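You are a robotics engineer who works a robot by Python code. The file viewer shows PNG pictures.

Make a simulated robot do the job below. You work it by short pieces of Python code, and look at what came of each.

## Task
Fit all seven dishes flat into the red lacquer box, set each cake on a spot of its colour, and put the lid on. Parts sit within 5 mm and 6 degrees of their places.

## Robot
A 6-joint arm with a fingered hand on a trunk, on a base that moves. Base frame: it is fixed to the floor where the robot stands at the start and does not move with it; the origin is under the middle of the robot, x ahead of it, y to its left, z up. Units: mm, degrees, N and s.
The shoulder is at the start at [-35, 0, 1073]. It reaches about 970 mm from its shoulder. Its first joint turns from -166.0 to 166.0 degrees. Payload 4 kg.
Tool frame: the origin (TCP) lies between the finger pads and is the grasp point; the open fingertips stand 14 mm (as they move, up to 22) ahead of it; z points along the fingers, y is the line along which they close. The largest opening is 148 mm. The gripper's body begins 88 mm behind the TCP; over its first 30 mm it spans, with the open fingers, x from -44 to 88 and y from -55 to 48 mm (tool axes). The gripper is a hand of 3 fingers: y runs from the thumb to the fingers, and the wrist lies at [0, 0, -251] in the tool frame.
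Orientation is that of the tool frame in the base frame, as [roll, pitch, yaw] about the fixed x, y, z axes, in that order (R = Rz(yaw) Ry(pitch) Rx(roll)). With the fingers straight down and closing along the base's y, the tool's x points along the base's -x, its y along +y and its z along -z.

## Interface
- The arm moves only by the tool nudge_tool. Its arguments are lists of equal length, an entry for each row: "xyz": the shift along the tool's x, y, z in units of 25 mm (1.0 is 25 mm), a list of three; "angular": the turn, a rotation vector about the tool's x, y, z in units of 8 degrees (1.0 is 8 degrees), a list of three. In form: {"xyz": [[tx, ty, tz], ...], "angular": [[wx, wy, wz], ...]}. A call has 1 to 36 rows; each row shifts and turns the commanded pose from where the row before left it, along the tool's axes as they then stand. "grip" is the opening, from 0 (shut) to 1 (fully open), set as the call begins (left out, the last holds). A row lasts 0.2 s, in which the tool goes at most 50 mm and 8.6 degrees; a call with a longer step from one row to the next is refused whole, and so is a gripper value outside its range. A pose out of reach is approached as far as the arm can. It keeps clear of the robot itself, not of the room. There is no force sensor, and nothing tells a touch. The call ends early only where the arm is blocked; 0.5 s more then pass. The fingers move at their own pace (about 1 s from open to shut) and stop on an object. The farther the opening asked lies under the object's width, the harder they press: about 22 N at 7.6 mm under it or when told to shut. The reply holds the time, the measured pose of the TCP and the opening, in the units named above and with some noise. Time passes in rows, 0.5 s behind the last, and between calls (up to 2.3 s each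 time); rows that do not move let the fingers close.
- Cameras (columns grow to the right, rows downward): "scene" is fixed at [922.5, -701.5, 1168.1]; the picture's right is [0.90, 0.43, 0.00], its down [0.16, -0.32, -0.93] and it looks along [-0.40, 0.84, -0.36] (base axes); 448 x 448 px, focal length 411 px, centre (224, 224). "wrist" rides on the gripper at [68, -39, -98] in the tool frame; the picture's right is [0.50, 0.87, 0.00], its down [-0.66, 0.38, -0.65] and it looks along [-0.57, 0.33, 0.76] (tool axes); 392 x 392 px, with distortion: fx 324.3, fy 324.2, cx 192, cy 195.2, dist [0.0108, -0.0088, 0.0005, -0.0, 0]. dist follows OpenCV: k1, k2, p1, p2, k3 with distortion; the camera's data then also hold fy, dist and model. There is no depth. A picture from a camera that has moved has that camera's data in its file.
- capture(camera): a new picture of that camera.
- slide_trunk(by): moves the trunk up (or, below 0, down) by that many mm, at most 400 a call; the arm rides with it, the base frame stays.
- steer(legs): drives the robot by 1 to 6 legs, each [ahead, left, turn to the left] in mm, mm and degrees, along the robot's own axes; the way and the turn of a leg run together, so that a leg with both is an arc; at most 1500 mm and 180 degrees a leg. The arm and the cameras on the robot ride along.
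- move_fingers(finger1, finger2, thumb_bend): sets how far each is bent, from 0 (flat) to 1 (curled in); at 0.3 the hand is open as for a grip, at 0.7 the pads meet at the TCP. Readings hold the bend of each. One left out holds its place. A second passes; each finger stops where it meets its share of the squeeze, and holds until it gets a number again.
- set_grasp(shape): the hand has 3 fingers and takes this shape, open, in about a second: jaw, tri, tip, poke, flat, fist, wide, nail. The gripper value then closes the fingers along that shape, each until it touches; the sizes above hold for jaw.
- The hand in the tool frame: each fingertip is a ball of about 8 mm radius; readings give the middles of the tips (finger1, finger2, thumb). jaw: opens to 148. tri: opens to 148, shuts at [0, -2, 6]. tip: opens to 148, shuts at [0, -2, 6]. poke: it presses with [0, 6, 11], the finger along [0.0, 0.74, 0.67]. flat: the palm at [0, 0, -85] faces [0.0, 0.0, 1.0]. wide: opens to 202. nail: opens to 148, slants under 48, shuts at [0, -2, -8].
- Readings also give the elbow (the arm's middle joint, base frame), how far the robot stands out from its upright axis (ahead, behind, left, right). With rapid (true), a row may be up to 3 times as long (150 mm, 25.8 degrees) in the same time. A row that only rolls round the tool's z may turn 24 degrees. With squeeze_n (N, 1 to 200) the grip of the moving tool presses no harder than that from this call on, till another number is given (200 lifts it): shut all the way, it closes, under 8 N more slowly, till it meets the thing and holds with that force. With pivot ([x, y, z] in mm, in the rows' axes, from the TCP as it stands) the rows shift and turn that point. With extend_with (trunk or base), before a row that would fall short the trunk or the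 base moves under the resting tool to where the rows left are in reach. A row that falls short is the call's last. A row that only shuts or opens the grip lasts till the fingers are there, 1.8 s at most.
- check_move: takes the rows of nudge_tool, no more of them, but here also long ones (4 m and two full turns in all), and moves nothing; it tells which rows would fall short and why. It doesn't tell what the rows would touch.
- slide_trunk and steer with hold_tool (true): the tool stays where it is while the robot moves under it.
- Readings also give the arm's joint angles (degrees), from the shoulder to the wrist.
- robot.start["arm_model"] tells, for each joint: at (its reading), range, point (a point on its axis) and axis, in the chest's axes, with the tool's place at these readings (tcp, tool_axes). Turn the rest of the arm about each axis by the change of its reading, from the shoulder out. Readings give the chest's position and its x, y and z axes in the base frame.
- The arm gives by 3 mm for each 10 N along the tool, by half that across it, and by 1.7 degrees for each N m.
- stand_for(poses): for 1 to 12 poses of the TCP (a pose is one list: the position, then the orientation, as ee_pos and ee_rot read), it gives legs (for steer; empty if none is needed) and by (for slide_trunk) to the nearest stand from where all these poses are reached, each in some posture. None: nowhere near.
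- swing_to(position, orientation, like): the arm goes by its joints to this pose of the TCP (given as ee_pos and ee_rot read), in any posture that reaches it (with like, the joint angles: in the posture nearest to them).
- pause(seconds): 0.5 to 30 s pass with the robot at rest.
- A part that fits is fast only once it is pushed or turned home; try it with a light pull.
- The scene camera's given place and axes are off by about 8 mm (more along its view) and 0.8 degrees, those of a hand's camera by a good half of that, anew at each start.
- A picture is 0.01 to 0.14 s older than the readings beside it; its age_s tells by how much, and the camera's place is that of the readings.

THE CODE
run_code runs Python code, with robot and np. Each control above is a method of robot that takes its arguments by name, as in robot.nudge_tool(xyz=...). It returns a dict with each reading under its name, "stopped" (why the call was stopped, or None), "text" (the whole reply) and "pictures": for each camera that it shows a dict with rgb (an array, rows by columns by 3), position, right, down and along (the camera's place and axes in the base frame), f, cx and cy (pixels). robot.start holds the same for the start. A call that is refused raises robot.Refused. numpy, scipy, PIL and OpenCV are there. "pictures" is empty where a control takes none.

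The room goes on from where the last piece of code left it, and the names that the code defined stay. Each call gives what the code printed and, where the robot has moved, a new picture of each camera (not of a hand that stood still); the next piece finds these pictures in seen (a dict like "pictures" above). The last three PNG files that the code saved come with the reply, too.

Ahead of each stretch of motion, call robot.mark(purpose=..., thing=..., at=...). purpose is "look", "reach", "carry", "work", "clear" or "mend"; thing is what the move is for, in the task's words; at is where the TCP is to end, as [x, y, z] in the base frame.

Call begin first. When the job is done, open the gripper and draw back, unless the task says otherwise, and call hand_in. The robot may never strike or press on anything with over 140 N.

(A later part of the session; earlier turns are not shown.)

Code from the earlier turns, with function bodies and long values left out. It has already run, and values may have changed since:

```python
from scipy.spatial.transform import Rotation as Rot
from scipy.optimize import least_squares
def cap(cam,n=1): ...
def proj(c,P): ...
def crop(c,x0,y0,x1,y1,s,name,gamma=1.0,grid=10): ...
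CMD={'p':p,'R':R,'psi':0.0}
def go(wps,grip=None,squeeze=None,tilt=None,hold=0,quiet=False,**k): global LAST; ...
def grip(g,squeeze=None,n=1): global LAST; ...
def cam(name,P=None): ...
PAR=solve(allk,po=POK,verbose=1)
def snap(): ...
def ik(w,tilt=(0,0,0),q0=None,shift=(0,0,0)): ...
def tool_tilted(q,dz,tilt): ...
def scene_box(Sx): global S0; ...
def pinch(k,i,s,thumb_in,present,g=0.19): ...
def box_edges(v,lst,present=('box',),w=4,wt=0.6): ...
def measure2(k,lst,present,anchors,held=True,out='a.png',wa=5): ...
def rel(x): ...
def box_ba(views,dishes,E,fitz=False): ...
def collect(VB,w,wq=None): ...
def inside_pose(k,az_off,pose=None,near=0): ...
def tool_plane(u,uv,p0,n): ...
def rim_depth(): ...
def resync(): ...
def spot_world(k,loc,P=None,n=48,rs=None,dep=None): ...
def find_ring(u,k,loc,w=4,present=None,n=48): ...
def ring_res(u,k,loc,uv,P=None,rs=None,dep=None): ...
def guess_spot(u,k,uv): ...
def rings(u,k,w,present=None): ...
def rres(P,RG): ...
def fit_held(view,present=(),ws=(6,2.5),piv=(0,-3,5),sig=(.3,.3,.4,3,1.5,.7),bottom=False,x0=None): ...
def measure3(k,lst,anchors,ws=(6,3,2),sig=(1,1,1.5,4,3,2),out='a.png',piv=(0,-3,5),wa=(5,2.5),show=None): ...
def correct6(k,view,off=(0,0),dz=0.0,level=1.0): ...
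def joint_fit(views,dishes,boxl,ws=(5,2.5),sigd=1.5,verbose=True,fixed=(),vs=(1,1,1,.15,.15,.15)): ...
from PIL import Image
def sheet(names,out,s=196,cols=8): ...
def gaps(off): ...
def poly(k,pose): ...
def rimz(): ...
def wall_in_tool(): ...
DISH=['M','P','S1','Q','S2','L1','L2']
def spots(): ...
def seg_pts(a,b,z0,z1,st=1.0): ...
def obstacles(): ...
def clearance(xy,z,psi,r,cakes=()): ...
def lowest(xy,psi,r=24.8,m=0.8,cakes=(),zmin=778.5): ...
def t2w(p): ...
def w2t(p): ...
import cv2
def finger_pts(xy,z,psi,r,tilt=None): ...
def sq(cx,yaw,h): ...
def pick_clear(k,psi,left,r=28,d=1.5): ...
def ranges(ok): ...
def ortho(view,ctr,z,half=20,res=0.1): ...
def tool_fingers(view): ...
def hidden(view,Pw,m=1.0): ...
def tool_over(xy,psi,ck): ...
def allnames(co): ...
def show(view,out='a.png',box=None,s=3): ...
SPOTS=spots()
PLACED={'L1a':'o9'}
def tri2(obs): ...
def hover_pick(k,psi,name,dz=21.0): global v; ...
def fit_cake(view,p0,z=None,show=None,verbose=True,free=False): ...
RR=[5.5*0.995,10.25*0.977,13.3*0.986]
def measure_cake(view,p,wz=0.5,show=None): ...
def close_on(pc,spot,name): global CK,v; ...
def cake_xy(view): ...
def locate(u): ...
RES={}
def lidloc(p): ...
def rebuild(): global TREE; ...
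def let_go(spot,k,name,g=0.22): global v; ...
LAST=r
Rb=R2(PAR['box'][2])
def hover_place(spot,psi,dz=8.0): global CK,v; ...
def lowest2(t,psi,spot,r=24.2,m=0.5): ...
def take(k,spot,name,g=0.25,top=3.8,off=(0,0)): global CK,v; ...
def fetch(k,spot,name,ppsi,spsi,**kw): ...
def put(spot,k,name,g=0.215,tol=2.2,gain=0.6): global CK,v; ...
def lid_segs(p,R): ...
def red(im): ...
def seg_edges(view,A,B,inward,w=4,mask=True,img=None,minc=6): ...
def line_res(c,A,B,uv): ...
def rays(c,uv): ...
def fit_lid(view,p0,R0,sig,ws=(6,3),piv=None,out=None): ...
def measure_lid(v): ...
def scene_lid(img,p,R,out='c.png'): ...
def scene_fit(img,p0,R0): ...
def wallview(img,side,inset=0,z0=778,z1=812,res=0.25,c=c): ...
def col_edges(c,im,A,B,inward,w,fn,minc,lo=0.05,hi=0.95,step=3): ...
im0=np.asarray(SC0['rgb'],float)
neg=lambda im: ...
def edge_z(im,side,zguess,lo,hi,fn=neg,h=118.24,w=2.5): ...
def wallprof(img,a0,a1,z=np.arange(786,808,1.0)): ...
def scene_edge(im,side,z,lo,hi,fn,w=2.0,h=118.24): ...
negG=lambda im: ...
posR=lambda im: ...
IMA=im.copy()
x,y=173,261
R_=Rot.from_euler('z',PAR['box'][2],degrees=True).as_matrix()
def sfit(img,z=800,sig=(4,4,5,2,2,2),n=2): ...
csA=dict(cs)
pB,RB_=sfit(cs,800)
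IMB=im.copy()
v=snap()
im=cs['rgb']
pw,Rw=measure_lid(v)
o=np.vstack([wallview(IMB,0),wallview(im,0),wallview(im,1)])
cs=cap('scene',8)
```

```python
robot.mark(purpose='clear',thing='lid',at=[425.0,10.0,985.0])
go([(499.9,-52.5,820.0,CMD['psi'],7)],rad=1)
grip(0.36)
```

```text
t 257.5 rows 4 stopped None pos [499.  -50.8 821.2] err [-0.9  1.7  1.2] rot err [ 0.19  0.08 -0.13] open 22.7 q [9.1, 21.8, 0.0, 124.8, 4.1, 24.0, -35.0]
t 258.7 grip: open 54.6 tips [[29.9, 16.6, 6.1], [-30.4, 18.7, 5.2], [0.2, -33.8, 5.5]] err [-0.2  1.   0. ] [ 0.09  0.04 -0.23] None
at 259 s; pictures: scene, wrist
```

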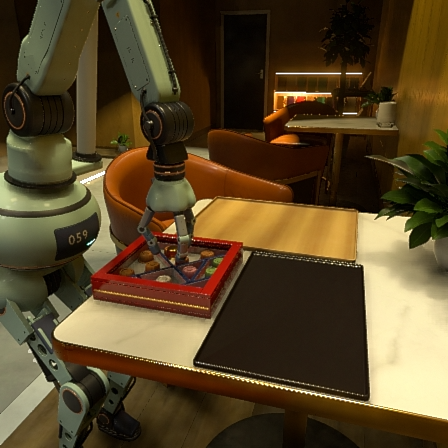

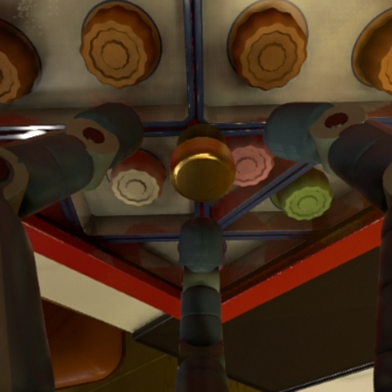

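```python
go([(499.9,-52.5,880.0,CMD['psi'],25),(425.0,10.0,985.0,CMD['psi'])],grip=1.0,rad=25)
v=snap(); cw=cap('wrist',6); cs=cap('scene',12)
pE,RE=sfit(cs,798)
Image.fromarray(np.clip(255*(np.clip(cw['rgb'],0,255)/255)**0.8,0,255).astype(np.uint8)).resize((1100,1100),Image.BICUBIC).save('w.png')
crop(cs,x-90,y-45,x+80,y+62,7,'c.png',gamma=0.7);
print(SPOTS); print(RES); print(PLACED)
```

```text
t 260.8 rows 8 stopped None pos [423.6  11.2 985. ] err [-1.4  1.2  0. ] rot err [ 0.17 -0.15 -0.23] open 147.6 q [0.0, -8.8, 0.0, 132.8, 0.1, 46.3, -22.3]
view w147
off [1.3  0.88] z 797.6 dyaw 0.23 up(box) [0.3  0.05] [(0, 0, 68, -0.09), (0, 1, 78, 0.07), (0, 2, 79, -0.1), (0, 3, 79, 0.02), (1, 0, 64, 0.49), (1, 1, 65, -0.01), (1, 2, 65, 0.99), (1, 3, 64, -0.3)]
 corners z (near-right, far-right, far-left, near-left) [np.float64(798.3), np.float64(797.0), np.float64(796.9), np.float64(798.1)]
{'Ma': ('M', array([ 4.4, -4.4]), array([ 588.43919246, -115.36102092,  760.98816613])), 'Pa': ('P', array([  0., -25.]), array([580.15733551, -33.79155157, 760.98816613])), 'Pb': ('P', array([ 0., 25.]), array([571.88034482,  15.51860383, 760.98816613])), 'S1a': ('S1', array([-4.45,  0.  ]), array([531.07200737, -46.30052817, 760.99      ])), 'Qa': ('Q', array([0., 0.]), array([ 507.78748888, -105.9295068 ,  760.96999217])), 'S2a': ('S2', array([0.  , 4.45]), array([ 458.3286856 , -146.66178638,  760.96999217])), 'L1a': ('L1', array([  0. , -26.4]), array([490.88091661,  -6.86319025, 760.99      ])), 'L1b': ('L1', array([-44. ,  11.6]), array([441.22652765,  23.37654615, 760.99      ])), 'L1c': ('L1', array([44. , 11.6]), array([528.02637161,  37.86057495, 760.99      ])), 'L2a': ('L2', array([26.4,  0. ]), array([451.10017917, -59.63592234, 760.99      ])), 'L2b': ('L2', array([-11.6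, -44. ]), array([ 420.85499964, -109.286996  ,  760.99      ])), 'L2c': ('L2', array([-11.6,  44. ]), array([406.38048627, -22.48556477, 760.99      ]))}
{'L1c': array([1.33679229, 0.40729023]), 'S1a': array([2.18785985, 0.90312303]), 'Pa': array([-2.67987845,  2.58151476]), 'S2a': array([1.16157493, 1.0790004 ]), 'L2b': array([1.75205346, 1.15990871]), 'Pb': array([-0.71901897, -0.27080616]), 'L2c': array([1.42991012, 1.33462531]), 'Ma': array([-0.36531173,  1.31972535]), 'L1b': array([1.48446115, 0.86165312]), 'Qa': array([0.41354335, 3.29234307]), 'L2a': array([-0.23377326,  0.56105799])}
{'L1a': 'o9', 'L1c': 'oF', 'S1a': 'pF', 'Pa': 'gF', 'S2a': 'p1', 'L2b': 'o7', 'Pb': 'g1', 'L2c': 'o5', 'Ma': 'pu', 'L1b': 'o3', 'Qa': 'wh', 'L2a': 'o1'}
at 261 s; pictures: scene, wrist, w.png, c.png
```

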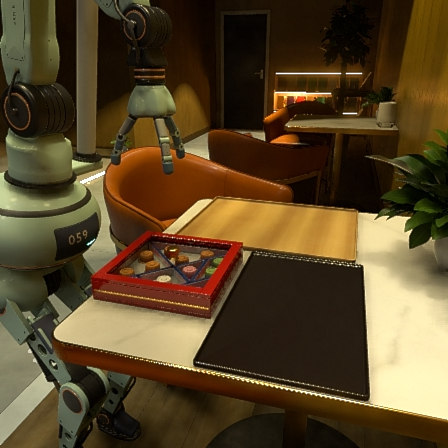

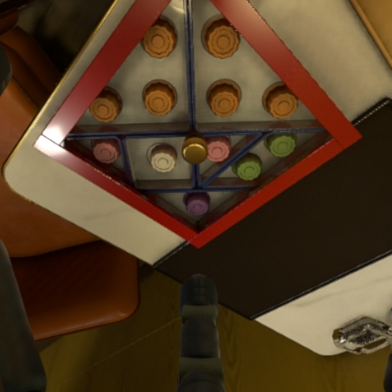

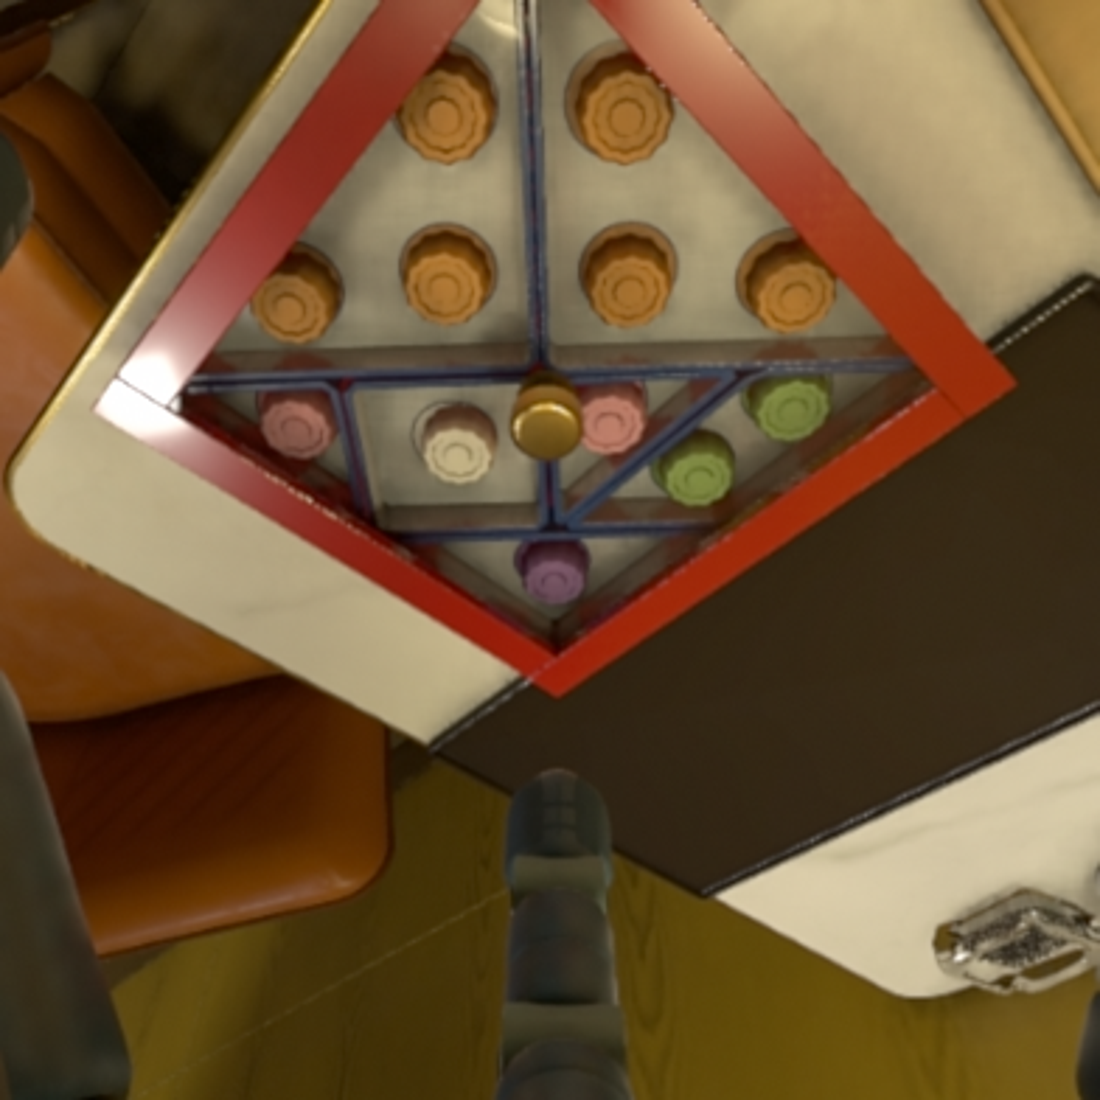

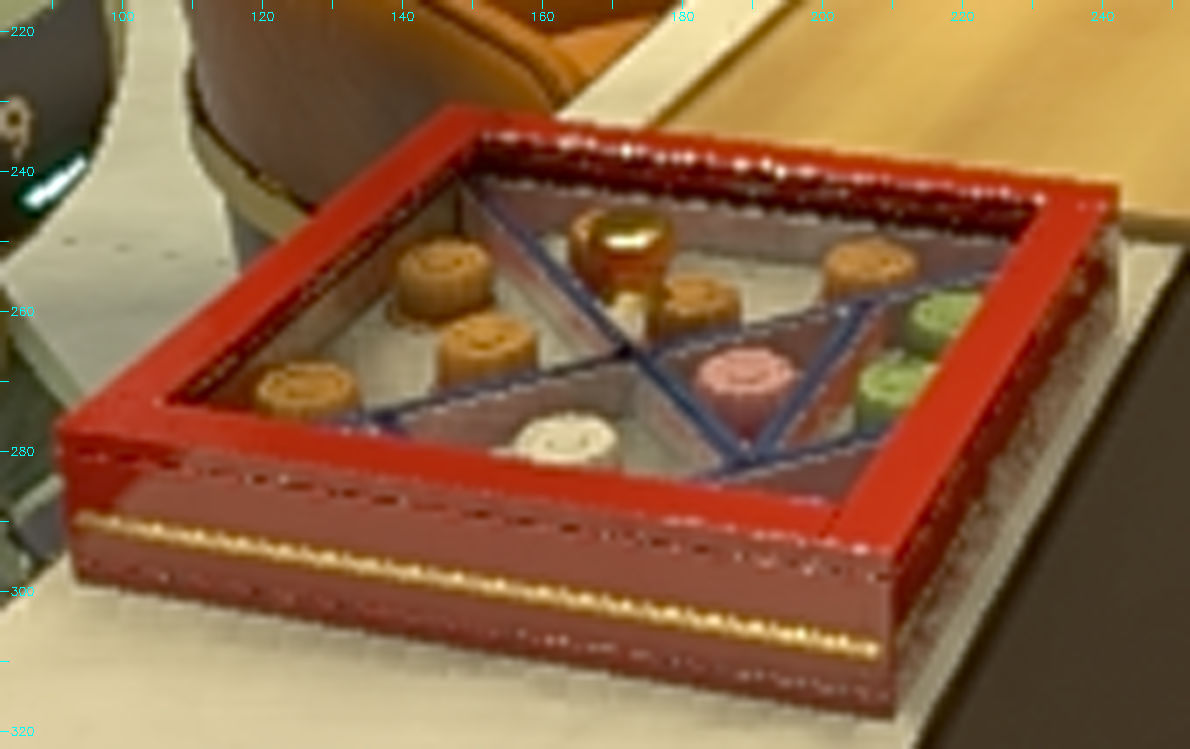

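```python
try:
    joint_fit([v],[],[('box.it',3)],fixed=DISH,ws=(6,3,2))
    p_,R2_=fit_lid(v,np.r_[PAR['box'][:2],796.5],R_,(3,3,2,1,1,3))
    print('lid off box',((p_[:2]-PAR['box'][:2])@Rb).round(1),p_[2].round(1))
except Exception as e: print('err',e)
for k,(dn,loc,P_) in SPOTS.items():
    try:
        q,sc_=fit_cake(v,np.r_[P_[:2],P_[2]+15.6],verbose=False)
        d_=q[:2]-P_[:2]; print(k,PLACED[k],d_.round(1),round(float(np.linalg.norm(d_)),1),round(sc_,3))
    except Exception as e: print(k,'err',e)
```

```text
{}
{'w147': [2.57, -1.32, -3.02, -0.04, 0.41, 0.16]}
[('w147', 'M.ot', 1, 10, 0.9, 0.3), ('w147', 'M.it', 2, 16, 0.9, 0.2), ('w147', 'P.ot', 0, 6, 2.3, 0.3), ('w147', 'Q.ot', 2, 5, 2.3, 0.2), ('w147', 'L1.ot', 1, 6, 1.8, 0.2)] [('w147', 'M', 13, -1.1, 0.6), ('w147', 'P', 21, -0.5, 0.9), ('w147', 'P', 17, -0.5, 0.8), ('w147', 'S1', 12, 0.1, 0.9), ('w147', 'Q', 39, -0.1, 0.5), ('w147', 'S2', 7, -0.5, 0.5), ('w147', 'L1', 40, -0.0, 0.5), ('w147', 'L1', 30, -0.1, 0.6), ('w147', 'L1', 32, 0.2, 0.6), ('w147', 'L2', 23, -0.6, 0.7), ('w147', 'L2', 24, 0.0, 0.5), ('w147', 'L2', 22, -0.0, 0.7)]
lid dx [ 0.28  0.92 -1.63  0.23  0.41  0.16] [(0, 0, 74, -0.3, 0.3), (0, 1, 79, -0.1, 0.2), (0, 2, 57, -0.3, 0.2), (0, 3, 55, -0.2, 0.3), (1, 0, 56, 1.1, 1.7), (1, 1, 65, 0.9, 0.7), (1, 2, 57, 0.9, 0.2), (1, 3, 56, 0.7, 0.5)]
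lid [498.93 -50.07 794.87] yaw 9.53 up [ 0.41 -0.23]
lid off box [0.3 0.9] 794.9
Ma pu [3.6 2.2] 4.2 1.002
Pa gF [ 3.1 -4.2] 5.2 1.001
Pb g1 [ 3.1 -2. ] 3.7 1.002
S1a pF [ 4.2 -2.6] 5.0 0.988
Qa wh [ 0.9 -1.2] 1.5 1.018
S2a p1 [ 3.8 -3.5] 5.2 0.973
L1a o9 [ 0.4 -0.8] 0.9 0.994
L1b o3 [1.5 0.4] 1.5 0.993
L1c oF [0.6 0. ] 0.6 0.989
L2a o1 [-0.4  0.6] 0.7 0.989
L2b o7 [1.8 1. ] 2.0 0.99
L2c o5 [1.4 1.1] 1.8 0.992
at 261 s; pictures: none, as the robot has not moved
```

```python
cv_=cam(v); S=6; x0,y0,x1,y1=80,120,310,230
a=np.clip(255*(np.clip(cw['rgb'],0,255)/255)**0.7,0,255).astype(np.uint8)[y0:y1,x0:x1]
a=cv2.resize(a,None,fx=S,fy=S,interpolation=cv2.INTER_CUBIC)
th=np.radians(np.arange(0,360,12.)); U=np.c_[np.cos(th),np.sin(th)]
print(RR)
for k,(dn,loc,P_) in SPOTS.items():
    ctr=P_[:2]+RES.get(k,np.zeros(2))
    for r_,col in((RR[0],(0,255,255)),(RR[2],(0,0,255))):
        for u_ in proj(cv_,np.c_[ctr+U*r_,np.full(len(U),P_[2]+15.6)]): cv2.circle(a,(int((u_[0]+0.5-x0)*S),int((u_[1]+0.5-y0)*S)),1,col,-1)
Image.fromarray(a).save('w.png')
a1=crop({'rgb':im0},110,235,235,300,9,None,gamma=0.7); a2=crop(cs,110,235,235,300,9,None,gamma=0.7)
Image.fromarray(np.vstack([a1,a2])).save('c.png')
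```

```text
[5.4725, 10.01425, 13.113800000000001]
at 261 s; pictures: w.png, c.png
```

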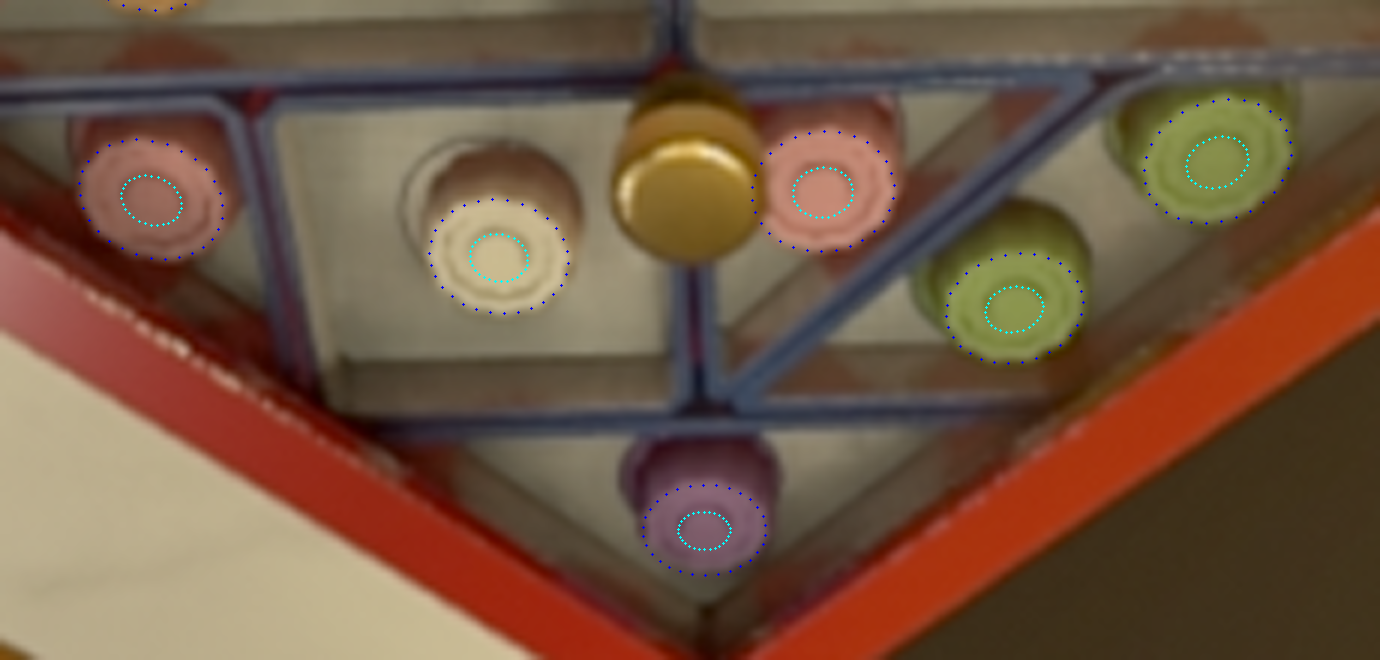

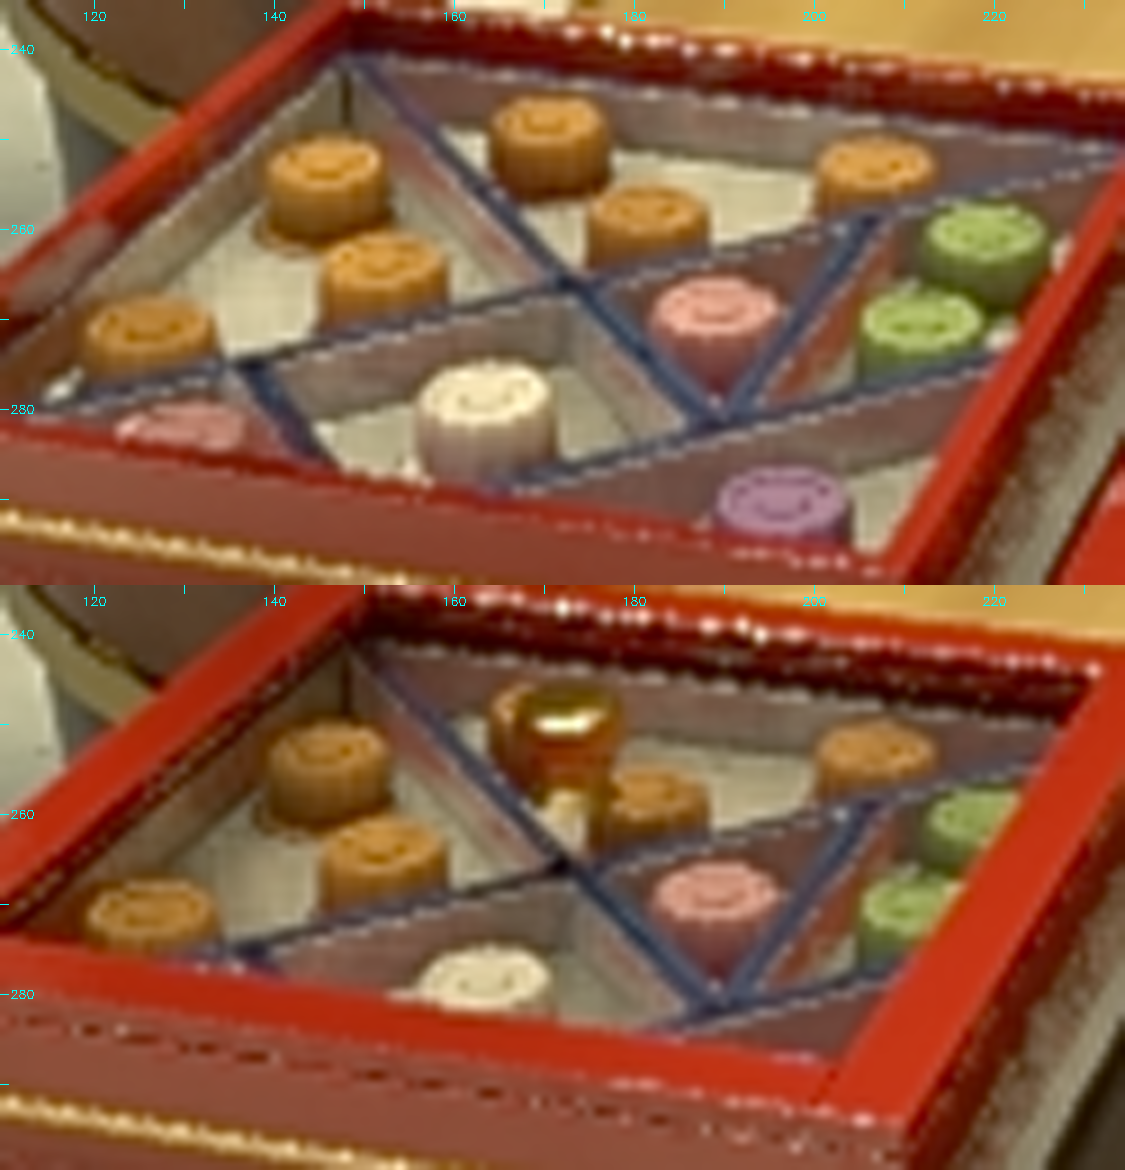

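Request:
hand_in()

```text
Handed in.
```

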